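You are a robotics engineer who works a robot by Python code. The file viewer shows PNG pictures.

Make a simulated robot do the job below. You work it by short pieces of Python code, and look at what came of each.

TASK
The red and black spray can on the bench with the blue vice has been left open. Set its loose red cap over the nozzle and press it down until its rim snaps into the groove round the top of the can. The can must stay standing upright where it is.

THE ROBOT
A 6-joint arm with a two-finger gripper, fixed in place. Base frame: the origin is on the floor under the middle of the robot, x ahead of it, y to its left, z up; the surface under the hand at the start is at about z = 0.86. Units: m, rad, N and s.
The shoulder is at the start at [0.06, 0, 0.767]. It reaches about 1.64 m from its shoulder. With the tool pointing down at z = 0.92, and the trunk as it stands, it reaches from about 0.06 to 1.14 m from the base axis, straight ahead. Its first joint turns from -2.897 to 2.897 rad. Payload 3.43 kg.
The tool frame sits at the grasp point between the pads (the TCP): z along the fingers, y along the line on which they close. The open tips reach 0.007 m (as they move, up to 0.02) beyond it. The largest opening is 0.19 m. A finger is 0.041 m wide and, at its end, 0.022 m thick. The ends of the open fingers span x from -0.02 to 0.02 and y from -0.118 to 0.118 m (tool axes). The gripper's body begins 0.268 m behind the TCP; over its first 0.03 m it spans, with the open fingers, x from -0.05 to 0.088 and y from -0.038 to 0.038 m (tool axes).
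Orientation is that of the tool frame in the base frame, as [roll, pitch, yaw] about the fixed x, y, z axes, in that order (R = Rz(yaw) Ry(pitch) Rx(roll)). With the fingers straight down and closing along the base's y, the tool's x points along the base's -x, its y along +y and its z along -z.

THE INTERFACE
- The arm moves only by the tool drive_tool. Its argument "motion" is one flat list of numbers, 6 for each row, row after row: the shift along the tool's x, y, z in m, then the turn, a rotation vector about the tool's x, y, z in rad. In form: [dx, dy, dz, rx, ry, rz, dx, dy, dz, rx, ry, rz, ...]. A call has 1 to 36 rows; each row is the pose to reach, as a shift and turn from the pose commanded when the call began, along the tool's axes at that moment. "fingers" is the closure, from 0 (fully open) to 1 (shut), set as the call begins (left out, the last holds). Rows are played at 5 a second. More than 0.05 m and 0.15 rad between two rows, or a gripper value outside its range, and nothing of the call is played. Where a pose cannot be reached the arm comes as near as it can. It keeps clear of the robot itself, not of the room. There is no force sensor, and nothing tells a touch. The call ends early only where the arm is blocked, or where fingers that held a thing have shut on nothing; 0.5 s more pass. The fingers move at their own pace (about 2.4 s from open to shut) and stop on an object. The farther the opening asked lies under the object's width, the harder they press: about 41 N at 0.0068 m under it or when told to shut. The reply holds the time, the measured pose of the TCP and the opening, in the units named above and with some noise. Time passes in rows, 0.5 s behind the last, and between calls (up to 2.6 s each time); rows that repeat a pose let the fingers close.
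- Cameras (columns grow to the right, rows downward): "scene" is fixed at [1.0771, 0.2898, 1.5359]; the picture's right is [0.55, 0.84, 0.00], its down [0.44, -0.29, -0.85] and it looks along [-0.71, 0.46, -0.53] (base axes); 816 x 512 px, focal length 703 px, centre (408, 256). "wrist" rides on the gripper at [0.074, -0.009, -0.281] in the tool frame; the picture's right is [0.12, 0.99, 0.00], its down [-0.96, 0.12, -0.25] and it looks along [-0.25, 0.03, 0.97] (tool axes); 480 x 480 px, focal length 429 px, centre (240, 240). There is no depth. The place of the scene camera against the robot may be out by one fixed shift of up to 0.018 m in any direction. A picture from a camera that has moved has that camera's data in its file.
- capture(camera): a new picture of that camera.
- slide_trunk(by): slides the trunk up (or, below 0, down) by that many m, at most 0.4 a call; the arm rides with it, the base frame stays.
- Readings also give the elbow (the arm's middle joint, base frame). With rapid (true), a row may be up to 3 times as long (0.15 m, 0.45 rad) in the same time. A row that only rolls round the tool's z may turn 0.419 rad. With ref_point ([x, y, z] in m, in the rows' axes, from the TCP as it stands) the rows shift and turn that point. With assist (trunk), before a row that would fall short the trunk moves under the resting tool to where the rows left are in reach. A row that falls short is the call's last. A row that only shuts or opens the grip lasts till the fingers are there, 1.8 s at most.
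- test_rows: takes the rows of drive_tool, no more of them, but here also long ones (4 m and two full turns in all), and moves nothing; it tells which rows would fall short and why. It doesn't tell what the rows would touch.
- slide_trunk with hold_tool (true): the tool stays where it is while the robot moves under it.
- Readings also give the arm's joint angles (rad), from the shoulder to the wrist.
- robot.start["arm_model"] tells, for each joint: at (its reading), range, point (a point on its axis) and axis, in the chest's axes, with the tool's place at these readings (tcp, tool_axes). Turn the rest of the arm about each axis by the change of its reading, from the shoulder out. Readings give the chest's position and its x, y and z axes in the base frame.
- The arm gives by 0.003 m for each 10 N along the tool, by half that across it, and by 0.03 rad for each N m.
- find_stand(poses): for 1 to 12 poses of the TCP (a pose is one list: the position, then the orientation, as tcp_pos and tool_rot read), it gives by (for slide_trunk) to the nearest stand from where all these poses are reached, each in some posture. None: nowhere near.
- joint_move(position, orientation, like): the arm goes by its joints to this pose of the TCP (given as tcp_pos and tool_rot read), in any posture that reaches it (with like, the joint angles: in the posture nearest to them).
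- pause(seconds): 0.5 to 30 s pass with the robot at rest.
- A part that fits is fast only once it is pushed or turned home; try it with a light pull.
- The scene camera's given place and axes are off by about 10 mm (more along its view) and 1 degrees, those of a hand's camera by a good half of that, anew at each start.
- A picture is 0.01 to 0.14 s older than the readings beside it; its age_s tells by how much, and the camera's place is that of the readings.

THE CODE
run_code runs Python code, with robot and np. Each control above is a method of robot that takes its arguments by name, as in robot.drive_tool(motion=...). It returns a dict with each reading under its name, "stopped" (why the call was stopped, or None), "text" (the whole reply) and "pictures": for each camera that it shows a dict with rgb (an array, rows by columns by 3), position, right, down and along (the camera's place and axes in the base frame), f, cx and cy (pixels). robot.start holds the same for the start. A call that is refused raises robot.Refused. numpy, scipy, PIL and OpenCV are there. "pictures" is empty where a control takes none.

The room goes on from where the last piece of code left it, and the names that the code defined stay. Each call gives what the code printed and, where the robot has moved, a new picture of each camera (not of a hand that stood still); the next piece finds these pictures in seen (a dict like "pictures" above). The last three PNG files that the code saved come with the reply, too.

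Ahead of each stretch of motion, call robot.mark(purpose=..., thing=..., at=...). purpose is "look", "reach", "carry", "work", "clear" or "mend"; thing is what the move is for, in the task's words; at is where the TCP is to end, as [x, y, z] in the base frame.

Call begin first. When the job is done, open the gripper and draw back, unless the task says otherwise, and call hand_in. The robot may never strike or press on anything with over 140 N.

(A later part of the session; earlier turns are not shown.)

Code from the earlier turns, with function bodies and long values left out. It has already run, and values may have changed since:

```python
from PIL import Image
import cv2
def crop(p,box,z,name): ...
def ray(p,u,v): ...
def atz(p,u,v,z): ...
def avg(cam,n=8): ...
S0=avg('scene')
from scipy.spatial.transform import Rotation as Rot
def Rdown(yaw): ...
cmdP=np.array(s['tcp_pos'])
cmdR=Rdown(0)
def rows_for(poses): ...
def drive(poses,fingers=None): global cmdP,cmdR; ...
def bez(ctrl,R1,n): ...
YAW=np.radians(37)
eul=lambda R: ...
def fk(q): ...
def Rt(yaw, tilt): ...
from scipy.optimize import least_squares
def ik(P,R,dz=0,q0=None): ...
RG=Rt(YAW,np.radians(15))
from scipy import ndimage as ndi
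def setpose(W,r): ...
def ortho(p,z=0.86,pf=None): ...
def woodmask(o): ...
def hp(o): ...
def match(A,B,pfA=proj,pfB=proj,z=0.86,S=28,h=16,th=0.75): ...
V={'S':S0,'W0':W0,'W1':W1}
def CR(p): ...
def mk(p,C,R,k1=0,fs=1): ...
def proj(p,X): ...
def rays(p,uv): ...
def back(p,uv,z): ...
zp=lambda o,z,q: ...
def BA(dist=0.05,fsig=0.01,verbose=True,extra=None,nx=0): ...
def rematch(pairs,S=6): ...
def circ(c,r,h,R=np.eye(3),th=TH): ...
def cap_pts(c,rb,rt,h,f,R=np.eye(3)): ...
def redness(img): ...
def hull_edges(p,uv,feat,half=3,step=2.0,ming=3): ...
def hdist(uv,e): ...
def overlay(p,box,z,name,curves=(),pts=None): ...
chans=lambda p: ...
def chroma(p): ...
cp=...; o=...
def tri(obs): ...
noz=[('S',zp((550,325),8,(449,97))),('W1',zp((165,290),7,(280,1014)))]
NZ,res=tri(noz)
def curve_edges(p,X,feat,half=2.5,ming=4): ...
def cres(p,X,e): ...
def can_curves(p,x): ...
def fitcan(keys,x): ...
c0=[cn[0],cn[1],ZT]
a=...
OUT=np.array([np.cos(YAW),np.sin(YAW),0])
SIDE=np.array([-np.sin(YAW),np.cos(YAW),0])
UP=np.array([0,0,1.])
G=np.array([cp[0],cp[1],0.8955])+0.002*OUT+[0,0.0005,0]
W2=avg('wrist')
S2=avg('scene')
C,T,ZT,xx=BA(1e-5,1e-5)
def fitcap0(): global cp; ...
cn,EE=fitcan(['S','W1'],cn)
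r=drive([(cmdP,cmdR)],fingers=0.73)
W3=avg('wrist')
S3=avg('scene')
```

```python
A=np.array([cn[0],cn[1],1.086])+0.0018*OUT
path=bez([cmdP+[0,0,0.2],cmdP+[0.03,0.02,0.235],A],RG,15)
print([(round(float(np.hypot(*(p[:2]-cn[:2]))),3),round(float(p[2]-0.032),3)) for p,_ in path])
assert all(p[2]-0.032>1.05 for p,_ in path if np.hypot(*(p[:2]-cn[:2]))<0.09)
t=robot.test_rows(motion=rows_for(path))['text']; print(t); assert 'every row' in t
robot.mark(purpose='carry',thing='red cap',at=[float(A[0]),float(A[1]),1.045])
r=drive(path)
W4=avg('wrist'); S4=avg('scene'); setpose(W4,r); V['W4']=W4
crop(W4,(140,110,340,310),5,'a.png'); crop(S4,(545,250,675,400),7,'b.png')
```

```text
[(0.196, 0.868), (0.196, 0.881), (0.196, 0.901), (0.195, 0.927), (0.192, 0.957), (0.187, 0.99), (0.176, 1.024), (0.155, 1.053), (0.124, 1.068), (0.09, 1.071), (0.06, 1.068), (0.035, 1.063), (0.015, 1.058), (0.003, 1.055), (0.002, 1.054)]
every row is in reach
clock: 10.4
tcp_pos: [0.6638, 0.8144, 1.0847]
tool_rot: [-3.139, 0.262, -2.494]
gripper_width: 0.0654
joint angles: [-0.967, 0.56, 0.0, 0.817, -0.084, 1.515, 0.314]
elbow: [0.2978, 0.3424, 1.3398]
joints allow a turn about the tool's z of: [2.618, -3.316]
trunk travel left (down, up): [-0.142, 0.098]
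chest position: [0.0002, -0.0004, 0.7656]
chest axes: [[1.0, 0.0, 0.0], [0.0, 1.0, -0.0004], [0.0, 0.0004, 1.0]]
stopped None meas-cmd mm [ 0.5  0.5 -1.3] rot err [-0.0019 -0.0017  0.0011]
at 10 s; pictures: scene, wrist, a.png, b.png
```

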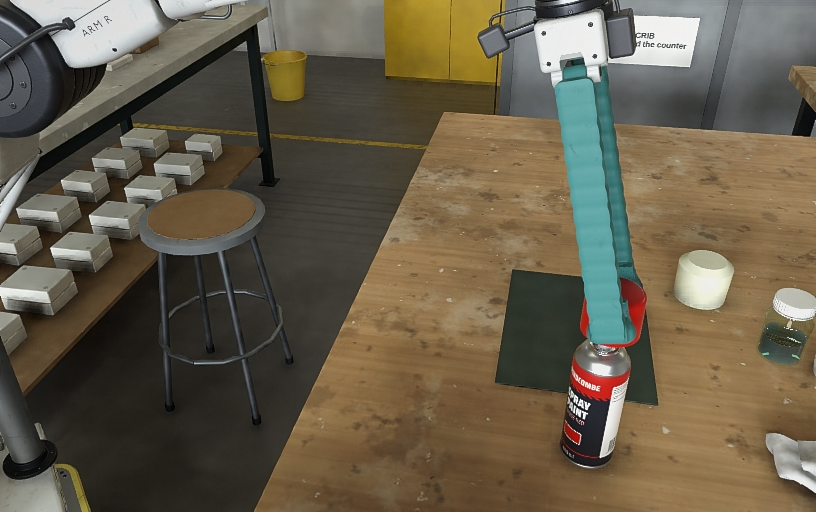

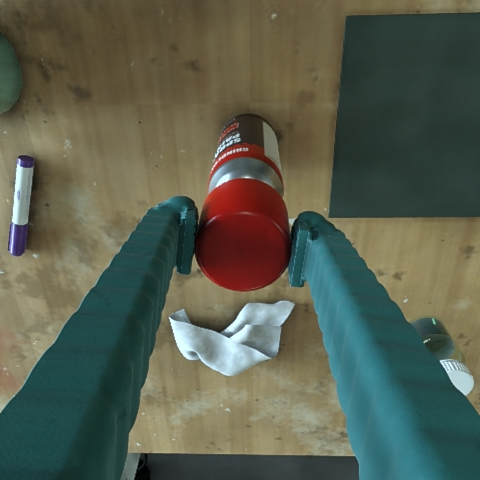

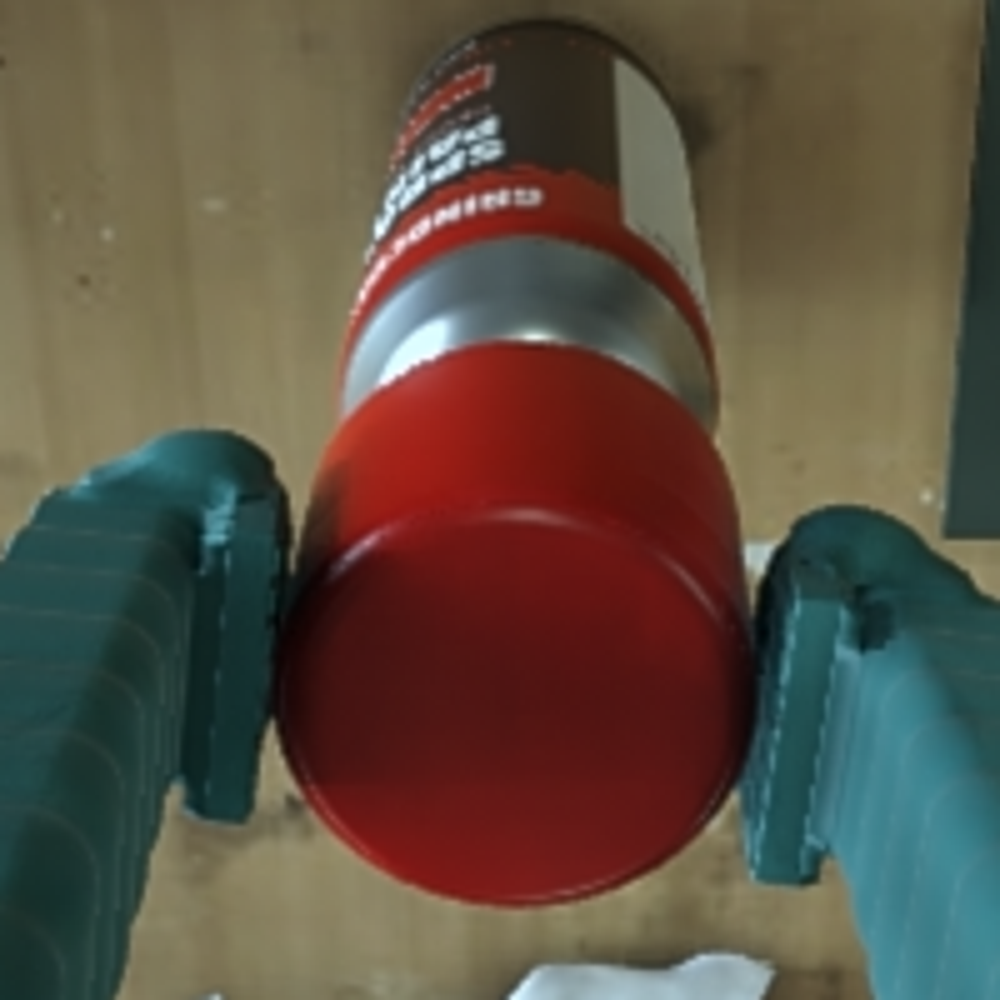

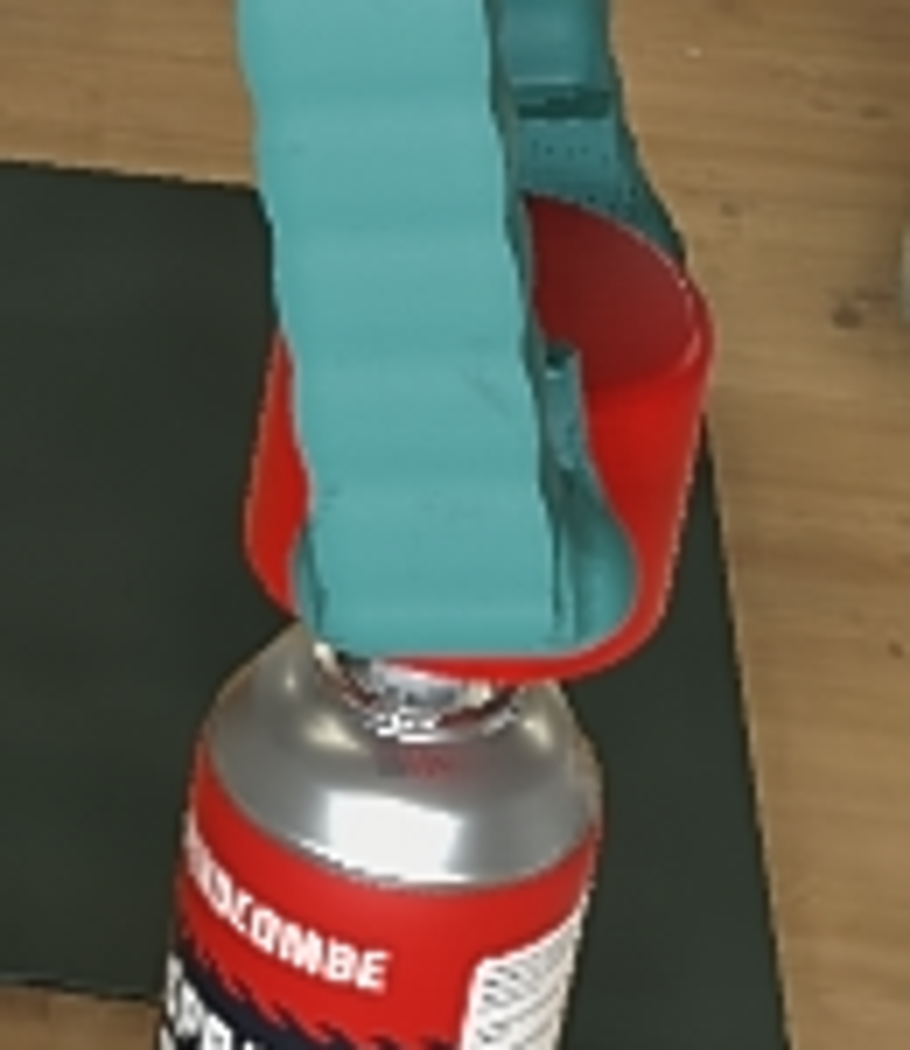

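```python
C,T,ZT,xx=BA(1e-5,1e-5,False); rematch([('W4','S'),('W4','W1'),('W4','W0'),('W3','W2'),('W3','W1')]); C,T,ZT,xx=BA(1e-5,1e-5)
fitcap0(); cn,EE=fitcan(['S','W1','W4'],cn); fitcan(['S','W4'],cn); NZ,_=tri(noz); print('nozzle',NZ)
def withimg(c,p): return dict(c,img=p['img'],rgb=p['rgb'])
def capR(x): return Rot.from_rotvec(x[3]*OUT+x[4]*SIDE).as_matrix()
def samp(p,pts): return np.stack([ndi.map_coordinates(p['img'][...,i],[pts[:,1]-.5,pts[:,0]-.5],order=1) for i in range(3)],1)
def fitheld(cams,x,featf=chroma):
    x=np.array(x,float)
    for half in (4,2.5,2.5):
        Es=[]
        for c in cams:
            e=hull_edges(c,proj(c,cap_pts(x[:3],*cp[2:],capR(x))),featf(c),half=half,step=1.5)
            o_=samp(c,e[:,:2]+2.5*e[:,2:]); i_=samp(c,e[:,:2]-2*e[:,2:])
            ok=(i_[:,0]>1.7*i_[:,1])&(o_[:,0]<1.6*o_[:,1])&~((o_[:,1]>1.4*o_[:,0])&(o_[:,1]>115))
            Es.append(e[ok])
        o=least_squares(lambda x:np.concatenate([hdist(proj(c,cap_pts(x[:3],*cp[2:],capR(x))),e) for c,e in zip(cams,Es)]),x,loss='cauchy',f_scale=.4,x_scale=[.001]*3+[.02]*2); x=o.x
    d=x[:3]-[cn[0],cn[1],ZT+cn[3]]
    print('rim vs shoulder: out %.2f side %.2f up %.2f mm; tilt about out %.2f side %.2f deg; med res %.2f'%(d@OUT*1e3,d@SIDE*1e3,d[2]*1e3,*np.degrees(x[3:]),np.median(abs(o.fun))))
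    return x,Es
cams=[withimg(C['S'],S4),C['W4']]
fitheld(cams,[cn[0],cn[1],1.053,0,0],lambda p:[redness(p['img'])])
h4,Es=fitheld(cams,[cn[0],cn[1],1.053,0,0]); print(h4,T['W4'][0],cmdP)
h3,_=fitheld([withimg(C['S'],S3),C['W3']],[cp[0],cp[1],ZT,0,0]); print(h3,T['W3'][0])
def show(cams,h,Es,name='a.png'):
    c0=[cn[0],cn[1],ZT]
    a=[overlay(c,b,z,None,[circ(c0,cn[2],cn[3]),circ(h[:3],cp[2],0,capR(h)),circ(h[:3],cp[3]-cp[5],cp[4],capR(h))],e) for c,e,b,z in zip(cams,Es,((560,270,660,400),(170,128,320,310)),(7,5))]
    Image.fromarray(np.hstack(a)).save(name)
show(cams,h4,Es)
```

```text
{('W1', 'S'): 108, ('W1', 'W0'): 79, ('W0', 'S'): 60, ('W2', 'S'): 43, ('W2', 'W1'): 49, ('W2', 'W0'): 32, ('W4', 'S'): 18, ('W4', 'W1'): 17, ('W4', 'W0'): 3, ('W3', 'W2'): 59, ('W3', 'W1'): 53}
{('W1', 'S'): 0.32, ('W1', 'W0'): 0.21, ('W0', 'S'): 0.31, ('W2', 'S'): 0.21, ('W2', 'W1'): 0.33, ('W2', 'W0'): 0.16, ('W4', 'S'): 0.42, ('W4', 'W1'): 0.46, ('W4', 'W0'): 0.05, ('W3', 'W2'): 0.42, ('W3', 'W1'): 0.33, 'pads': 0.55, 'prior': 0.62, 'pose': 0.79}
x [-12.   -3.2  -4.3   6.9  -2.3   3.2  -0.3  -3.2  -2.6  -3.8   2.1  -0.6   2.8  -0.   -0.   -0.    0.   -0.5  -2.5 -16.7  -0.3 -17.4   0.4   1.    0.6   0.7
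  -1.6   1.2  -0.   -0.2  -0.7   1.5  -0.2  -4.5   0.3  -0.6  -0.5  -2.1  -0.    0.    0.1  -0.3   0.6   0.7   1.1  -0.1  -0.2   0.4   0.1  -0.6   0.6   0.5]
sd [0.9 1.  2.4 0.5 1.3 0.8 0.3 0.4 2.4 0.8 1.2 1.4 2.5 0.  0.  0.  0.  0.2 0.3 2.6 0.2 2.5]
cap [494.56 706.03  31.96  31.28  51.62   3.5 ] 0.1933075203207409 0.8628261792449823
can [662.15 812.93  31.57 144.97] 0.3201371897744303
can [662.08 813.05  31.65 144.91] 0.2826307728827164
nozzle [0.66226881 0.81155968 1.04025675]
rim vs shoulder: out 1.25 side -0.18 up 43.12 mm; tilt about out 0.06 side 0.98 deg; med res 0.20
rim vs shoulder: out 1.75 side -0.22 up 42.63 mm; tilt about out 0.18 side 0.26 deg; med res 0.20
[0.66368087 0.81380848 1.05042422 0.00313044 0.00455527] [0.6637178  0.81439307 1.08448933] [0.66325686 0.81391897 1.086     ]
rim vs shoulder: out -198.14 side 14.10 up -145.69 mm; tilt about out -0.50 side 0.88 deg; med res 0.20
[ 0.49542839  0.70494474  0.86210955 -0.00875394  0.01532678] [0.49561729 0.70617905 0.89576486]
at 10 s; pictures: a.png
```

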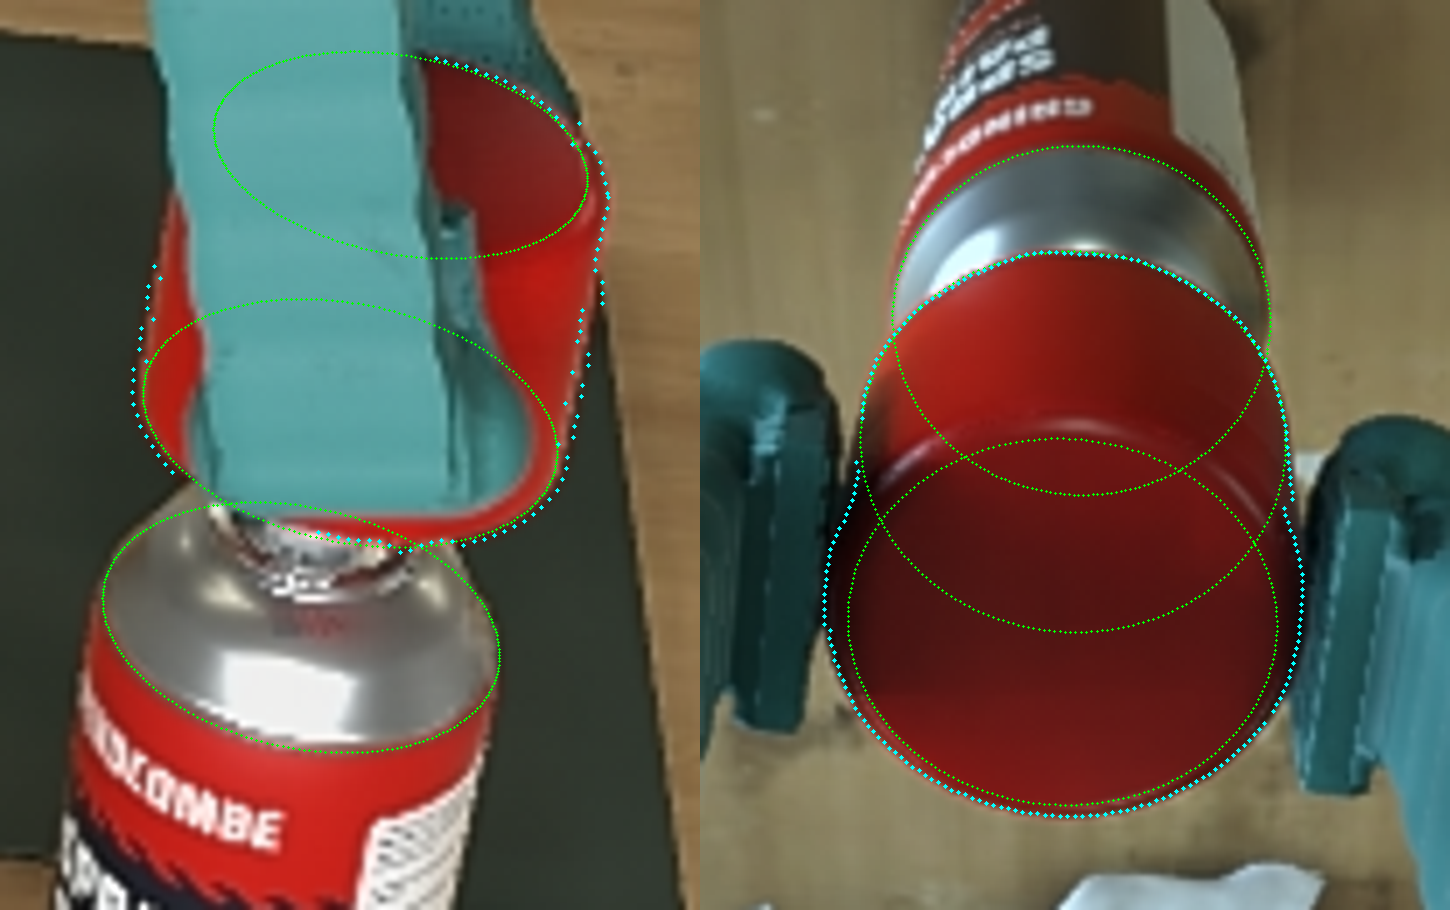

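```python
B=cmdP-0.0013*OUT-0.036*UP
robot.mark(purpose='carry',thing='red cap',at=B.tolist())
r=drive(bez([B+0.02*UP,B],RG,6))
def look(r,key,dz=0):
    global C,T,ZT,xx,cn
    W=avg('wrist'); S=avg('scene'); setpose(W,r); W['S']=S
    # pose of this picture from the bench's marks, the calibration kept
    R0=CR(W)@CR(W4).T; c=mk(W,W['position']+R0@(C['W4']['position']-W4['position']),R0@CR(C['W4']))
    m=match(C['W4'],c,proj,proj,ZT,S=10,th=0.8); X=back(C['W4'],m[:,:2],ZT)
    f=lambda x:mk(W,c['position']+x[:3],Rot.from_rotvec(x[3:]).as_matrix()@CR(c))
    o=least_squares(lambda x:np.r_[(proj(f(x),X)-m[:,2:]).ravel()/.15,x[:3]/.002,x[3:]/.005],np.zeros(6),loss='soft_l1',x_scale=.001)
    c=f(o.x); C[key]=c; dR=CR(c)@CR(C['W4']).T; P=c['position']+dR@(T['W4'][0]-C['W4']['position']); T[key]=(P,dR@T['W4'][1])
    d=P-cmdP; rv=Rot.from_matrix(dR).as_rotvec()
    print(len(m),'marks; seen TCP-cmd out/side/up mm',(np.array([d@OUT,d@SIDE,d[2]])*1e3).round(2),'turn deg',np.degrees([rv@OUT,rv@SIDE,rv[2]]).round(2))
    return [withimg(C['S'],S),c]
cams=look(r,'W5')
g=np.r_[h4[:3]+T['W5'][0]-T['W4'][0],0,0]
fitheld(cams,g,lambda p:[redness(p['img'])]); h5,Es=fitheld(cams,g); print('rim-TCP',(h5[:3]-T['W5'][0])*1e3)
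show(cams,h5,Es); crop(cams[0],(555,290,655,410),8,'b.png'); crop(cams[1],(170,130,320,300),6,'c.png')
```

```text
clock: 12.0
tcp_pos: [0.6618, 0.8126, 1.0494]
tool_rot: [-3.139, 0.262, -2.494]
gripper_width: 0.0654
joint angles: [-0.967, 0.539, 0.0, 0.925, -0.084, 1.428, 0.321]
elbow: [0.2881, 0.3333, 1.3471]
joints allow a turn about the tool's z of: [2.618, -3.316]
trunk travel left (down, up): [-0.142, 0.098]
chest position: [0.0002, -0.0004, 0.7656]
chest axes: [[1.0, 0.0, -0.0001], [0.0, 1.0, -0.0004], [0.0001, 0.0004, 1.0]]
stopped None meas-cmd mm [-0.4 -0.5 -0.6] rot err [-0.0019 -0.0017  0.0011]
97 marks; seen TCP-cmd out/side/up mm [ 0.24 -0.21  0.  ] turn deg [ 0.01 -0.02  0.  ]
rim vs shoulder: out -0.50 side -0.38 up 8.60 mm; tilt about out 0.24 side 1.14 deg; med res 0.11
rim vs shoulder: out -0.28 side -0.58 up 8.11 mm; tilt about out 0.06 side 0.90 deg; med res 0.18
rim-TCP [ -0.26204458  -0.8158751  -34.10088735]
at 12 s; pictures: scene, wrist, a.png, b.png, c.png
```

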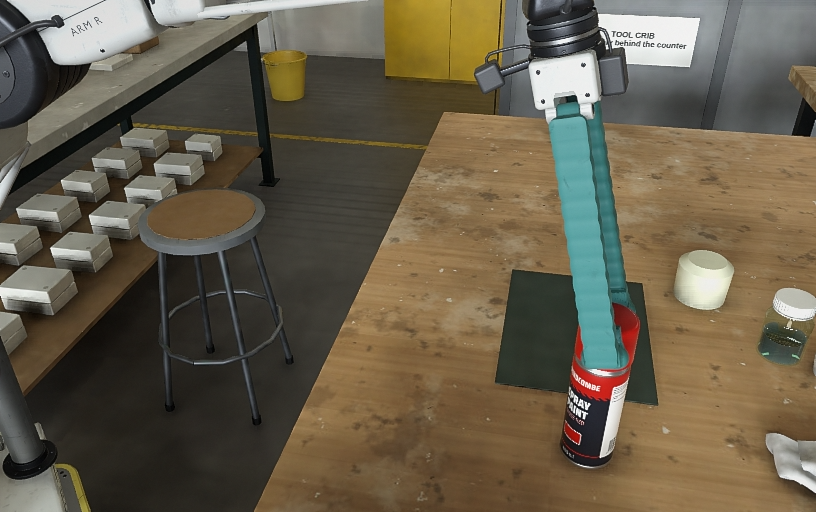

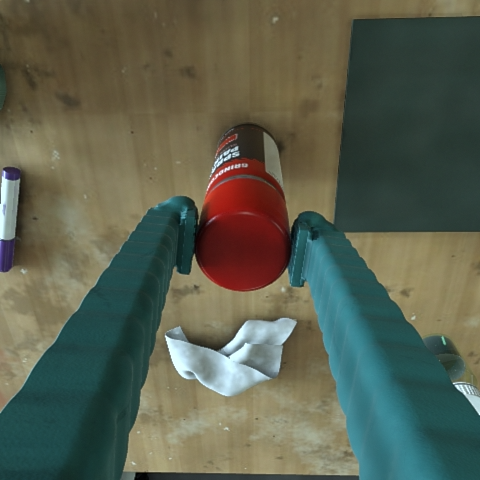

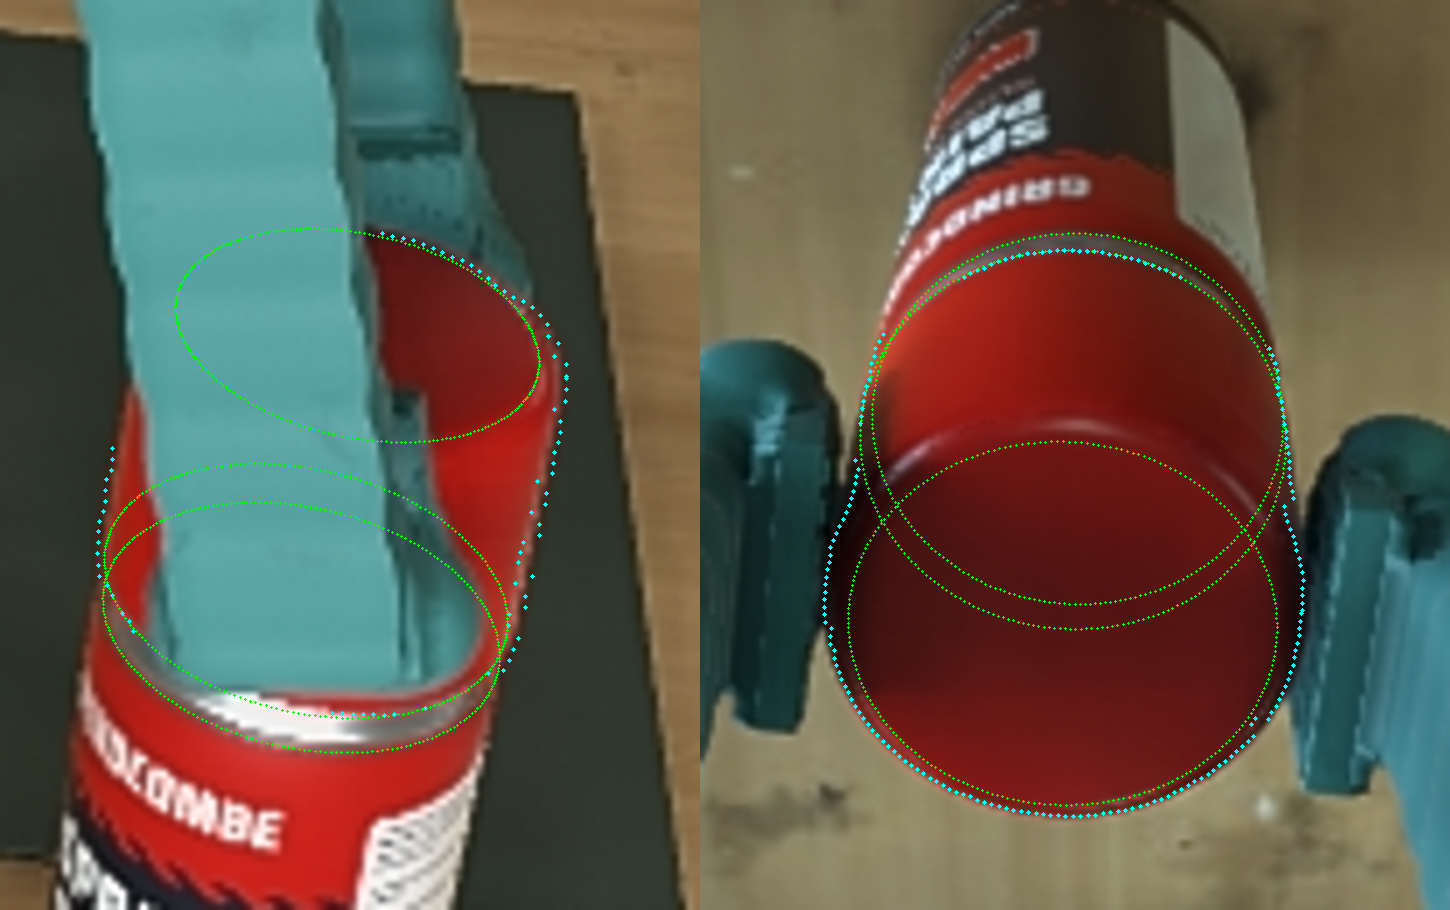

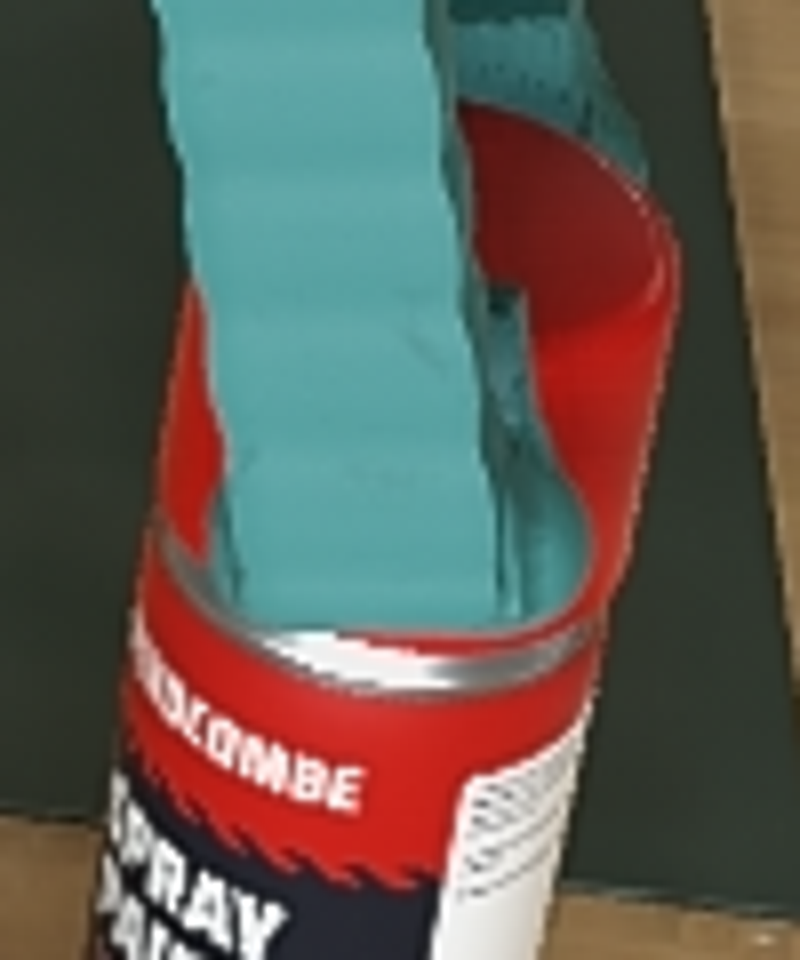

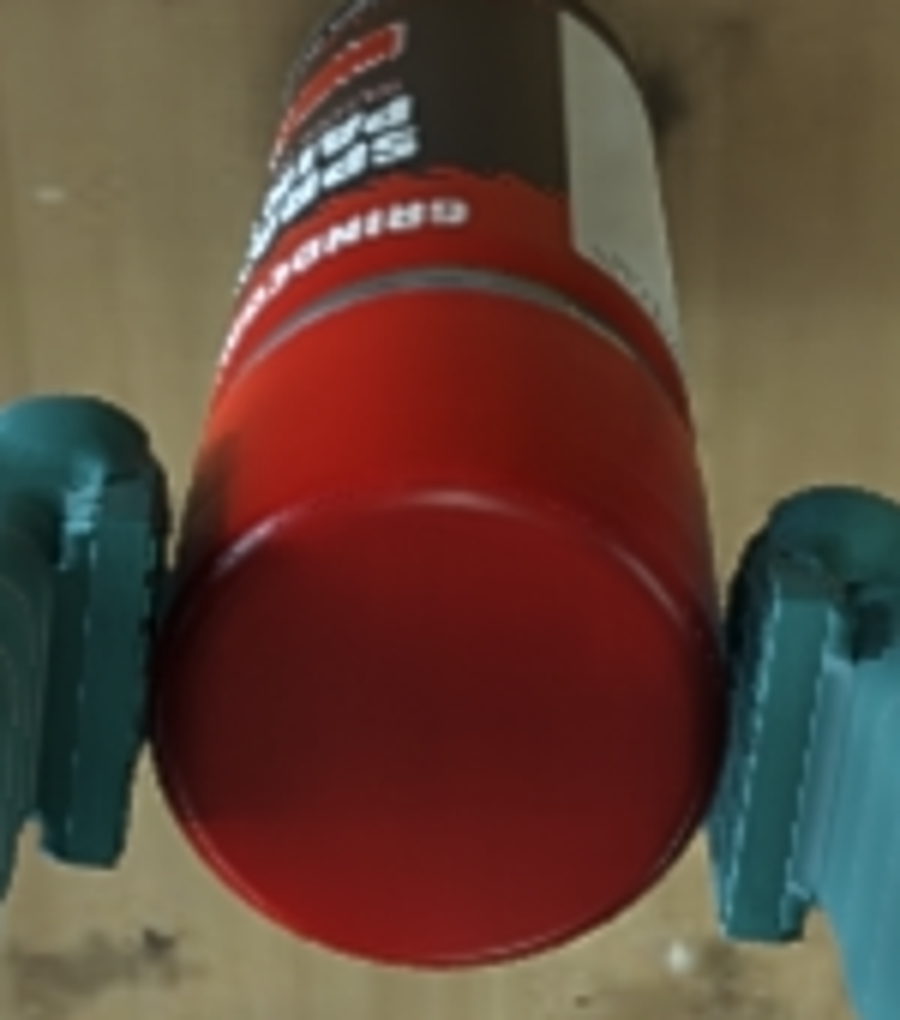

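```python
B0=cmdP.copy()
P1=B0+0.0003*SIDE-0.007*UP
P2=P1-0.009*UP+0.0008*OUT
robot.mark(purpose='work',thing='red cap',at=P1.tolist())
r=drive(bez([P1,P2],RG,8))
cams5=cams; cams=look(r,'W6')
crop(cams[0],(545,290,665,480),5,'b.png'); crop(cams[1],(170,110,320,310),5,'c.png')
def shift(a,b,box):
    x0,y0,x1,y1=box; A_=a['img'][y0:y1,x0:x1].mean(-1).astype(np.float32); B_=b['img'][y0-12:y1+12,x0-12:x1+12].mean(-1).astype(np.float32)
    c=cv2.matchTemplate(B_,A_,cv2.TM_CCOEFF_NORMED); j,i=np.unravel_index(c.argmax(),c.shape)
    cc,w=cv2.findTransformECC(A_,B_,np.float32([[1,0,i],[0,1,j]]),cv2.MOTION_TRANSLATION,(3,100,1e-6),None,1); return (w[:,2]-12).round(2),round(cc,3)
print('can shift px',shift(S0,cams[0],(572,388,618,420)),shift(S0,cams[0],(566,425,610,458)))
```

```text
clock: 13.7
tcp_pos: [0.6627, 0.8135, 1.0425]
tool_rot: [-3.141, 0.265, -2.496]
gripper_width: 0.0654
joint angles: [-0.967, 0.536, 0.0, 0.948, -0.084, 1.407, 0.325]
elbow: [0.289, 0.3306, 1.3486]
joints allow a turn about the tool's z of: [2.618, -3.316]
trunk travel left (down, up): [-0.142, 0.098]
chest position: [0.0, -0.0007, 0.7657]
chest axes: [[1.0, 0.0002, 0.0003], [-0.0002, 1.0, 0.0001], [-0.0003, -0.0001, 1.0]]
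stopped None meas-cmd mm [ 0.  -0.4  8.5] rot err [ 0.0015 -0.0029 -0.0003]
98 marks; seen TCP-cmd out/side/up mm [-0.68 -0.04  9.01] turn deg [ 0.12 -0.2   0.01]
can shift px (array([ 0.39, -0.33], dtype=float32), 0.963) (array([ 0.43, -0.41], dtype=float32), 0.972)
at 14 s; pictures: scene, wrist, b.png, c.png
```

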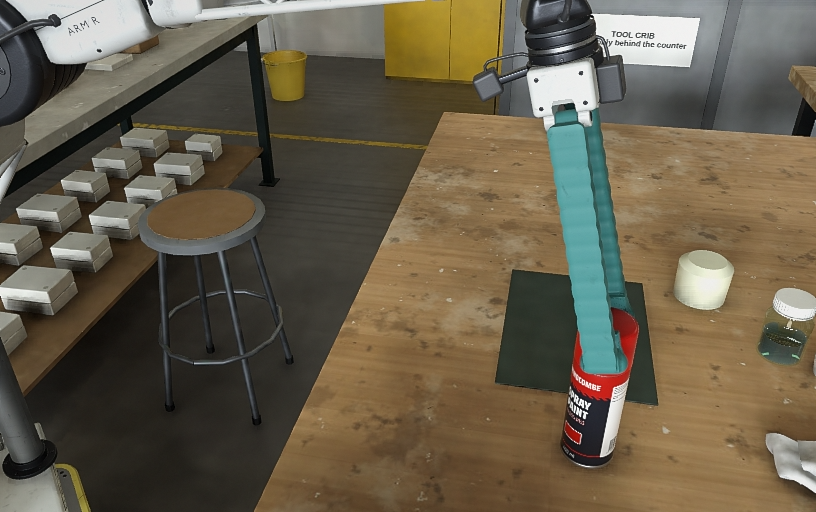

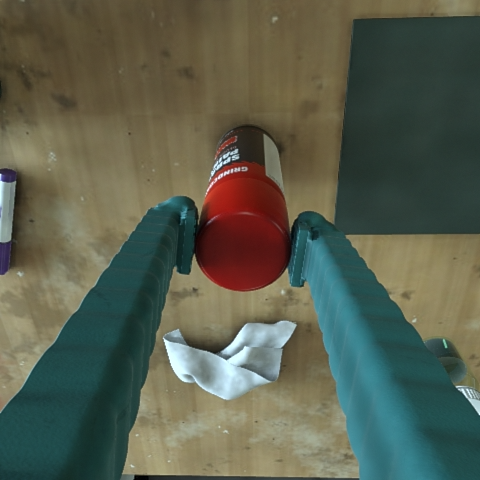

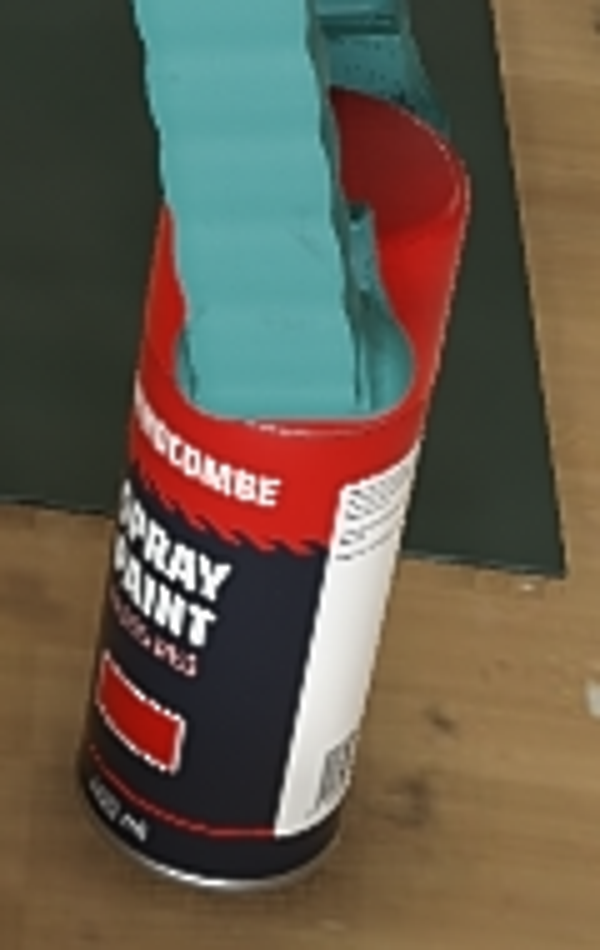

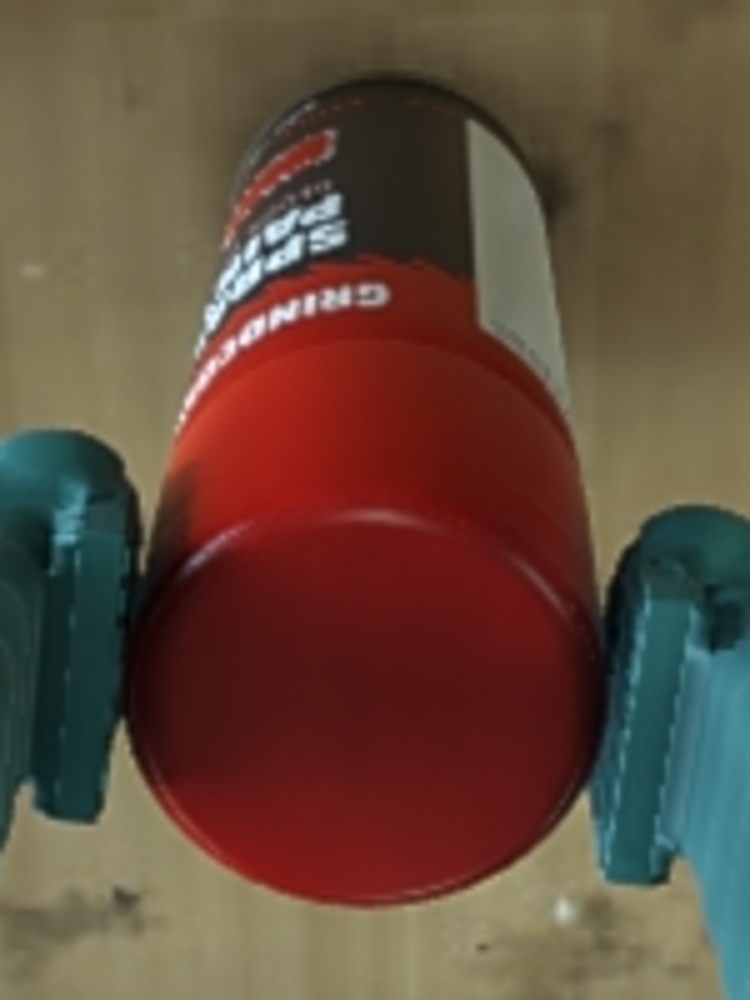

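```python
P3=P2-0.008*UP+0.0007*OUT
r=drive(bez([P3],RG,4))
cams6=cams; cams=look(r,'W7')
crop(cams[0],(555,290,655,410),8,'b.png'); crop(cams[1],(170,130,320,300),6,'c.png'); crop(cams6[0],(555,290,655,410),8,'a.png')
print('can shift px',shift(S0,cams[0],(572,388,618,420)),shift(S0,cams[0],(566,425,610,458)))
for c in (cams6,cams): print('cap in hand',shift(cams5[1],c[1],(205,205,280,240)),shift(cams5[1],c[1],(215,270,275,294)))
print('finger in scene',shift(cams6[0],cams[0],(580,335,630,378)))
```

```text
clock: 14.7
tcp_pos: [0.6626, 0.8126, 1.0418]
tool_rot: [3.138, 0.271, -2.5]
gripper_width: 0.0654
joint angles: [-0.967, 0.529, 0.0, 0.963, -0.084, 1.389, 0.33]
elbow: [0.2876, 0.3279, 1.3534]
joints allow a turn about the tool's z of: [2.618, -3.316]
trunk travel left (down, up): [-0.142, 0.098]
chest position: [-0.0002, -0.001, 0.7658]
chest axes: [[1.0, 0.0001, 0.0006], [-0.0001, 1.0, 0.0005], [-0.0006, -0.0005, 1.0]]
stopped None meas-cmd mm [-0.6 -1.7 15.8] rot err [ 0.0083 -0.0053 -0.0032]
94 marks; seen TCP-cmd out/side/up mm [-1.62 -0.07 15.96] turn deg [ 0.3  -0.58 -0.21]
can shift px (array([ 0.33, -0.3 ], dtype=float32), 0.965) (array([ 0.44, -0.39], dtype=float32), 0.972)
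cap in hand (array([-0.05,  0.13], dtype=float32), 0.987) (array([-0.02,  0.01], dtype=float32), 0.999)
cap in hand (array([0.04, 1.32], dtype=float32), 0.98) (array([-0.05,  1.09], dtype=float32), 0.998)
finger in scene (array([-0.75,  0.37], dtype=float32), 0.971)
at 15 s; pictures: scene, wrist, b.png, c.png, a.png
```

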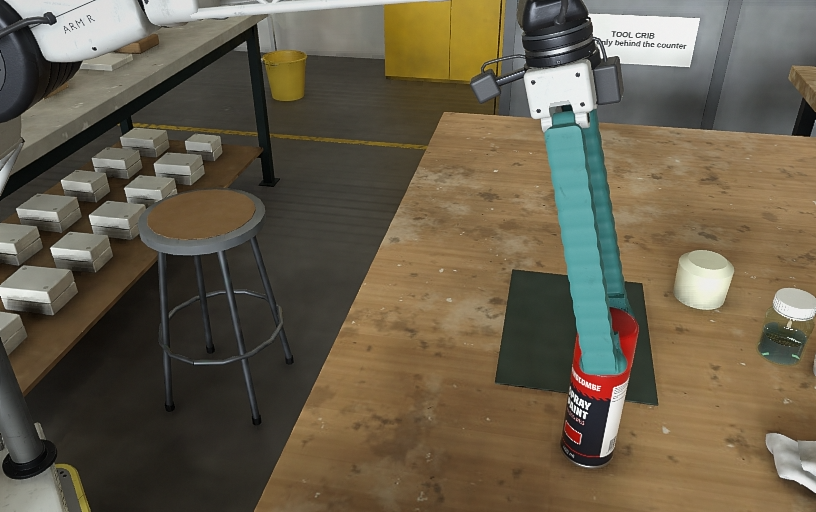

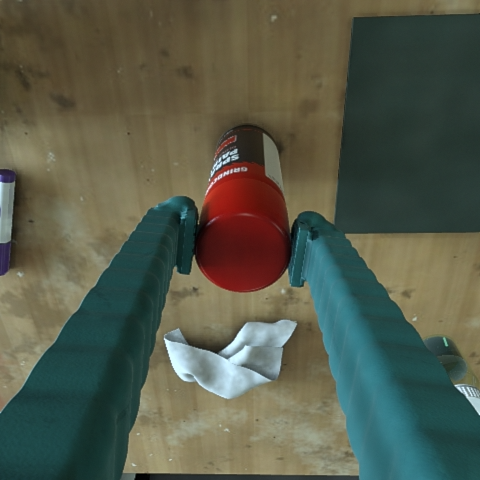

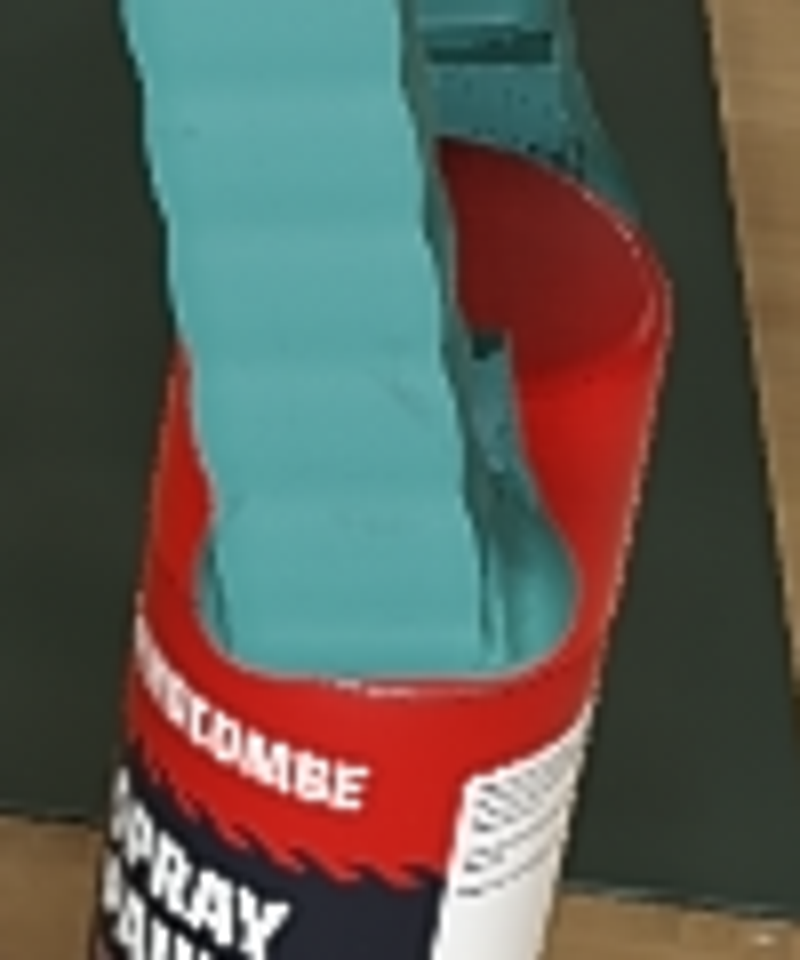

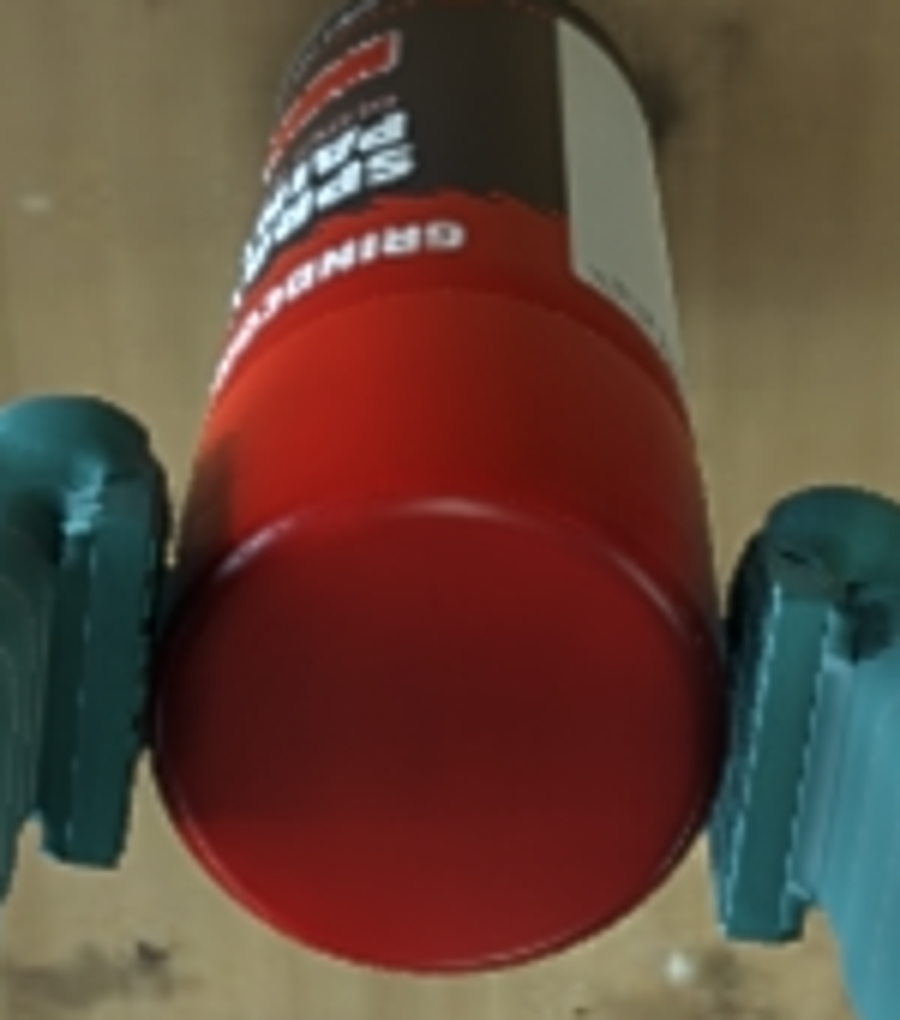

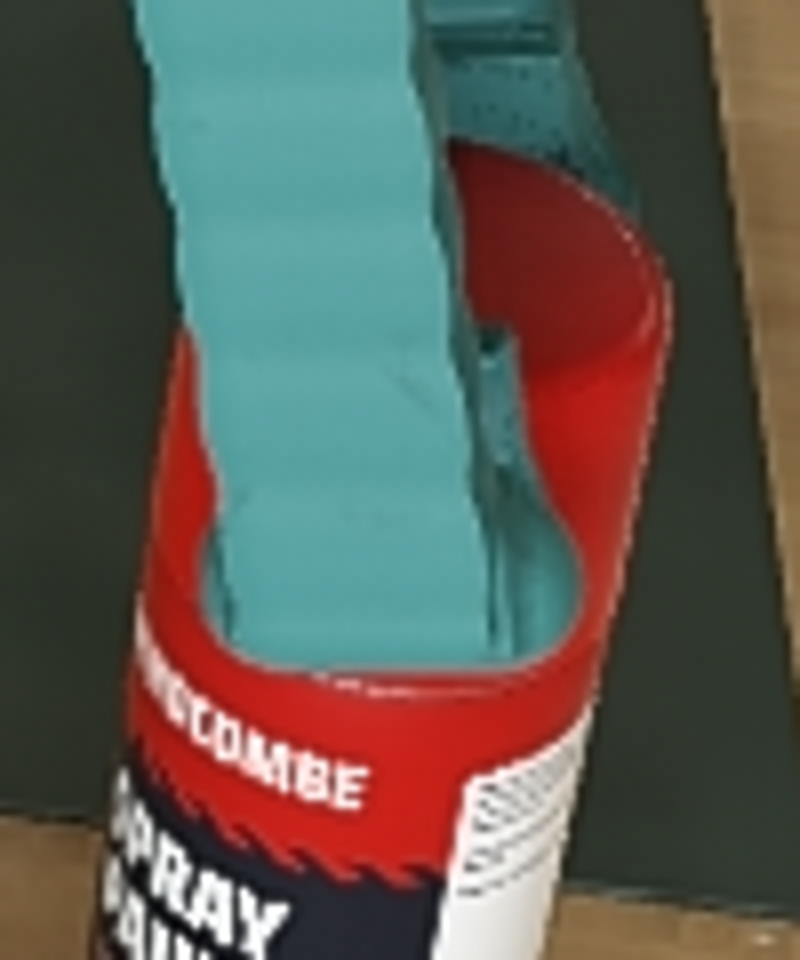

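```python
N0=P3-0.0017*OUT+0.016*UP
robot.mark(purpose='work',thing='red cap',at=(N0+0.004*UP).tolist())
r=drive(bez([N0,N0+0.004*UP],RG,6))
cams7=cams; cams=look(r,'W8')
Image.fromarray(np.hstack([overlay(c[0],(550,295,650,480),6,None) for c in (cams7,cams)])).save('a.png'); crop(cams[1],(170,110,320,300),5,'c.png')
print('can shift px',shift(cams7[0],cams[0],(572,388,618,420)),shift(cams7[0],cams[0],(566,425,610,458)))
print('cap shift px',shift(cams7[0],cams[0],(624,312,645,340)))
print('cap in hand',shift(cams7[1],cams[1],(215,270,275,294)),'can in hand',shift(cams7[1],cams[1],(218,150,272,173)))
```

```text
clock: 16.2
tcp_pos: [0.6628, 0.8142, 1.0457]
tool_rot: [-3.139, 0.263, -2.493]
gripper_width: 0.0654
joint angles: [-0.967, 0.538, 0.0, 0.935, -0.086, 1.419, 0.323]
elbow: [0.288, 0.3349, 1.349]
joints allow a turn about the tool's z of: [2.618, -3.316]
trunk travel left (down, up): [-0.142, 0.098]
chest position: [0.0003, -0.0003, 0.7654]
chest axes: [[1.0, -0.0001, -0.0002], [0.0001, 1.0, -0.0005], [0.0002, 0.0005, 1.0]]
stopped None meas-cmd mm [ 0.9  0.9 -0.3] rot err [-0.0013 -0.0025  0.0021]
95 marks; seen TCP-cmd out/side/up mm [ 0.53 -0.35 -0.76] turn deg [0.   0.01 0.01]
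can shift px (array([ 0.09, -1.8 ], dtype=float32), 0.982) (array([-0.42, -1.51], dtype=float32), 0.972)
cap shift px (array([ 0.92, -1.76], dtype=float32), 0.957)
cap in hand (array([-0.02, -0.02], dtype=float32), 0.999) can in hand (array([-0.02,  0.02], dtype=float32), 0.998)
at 16 s; pictures: scene, wrist, a.png, c.png
```

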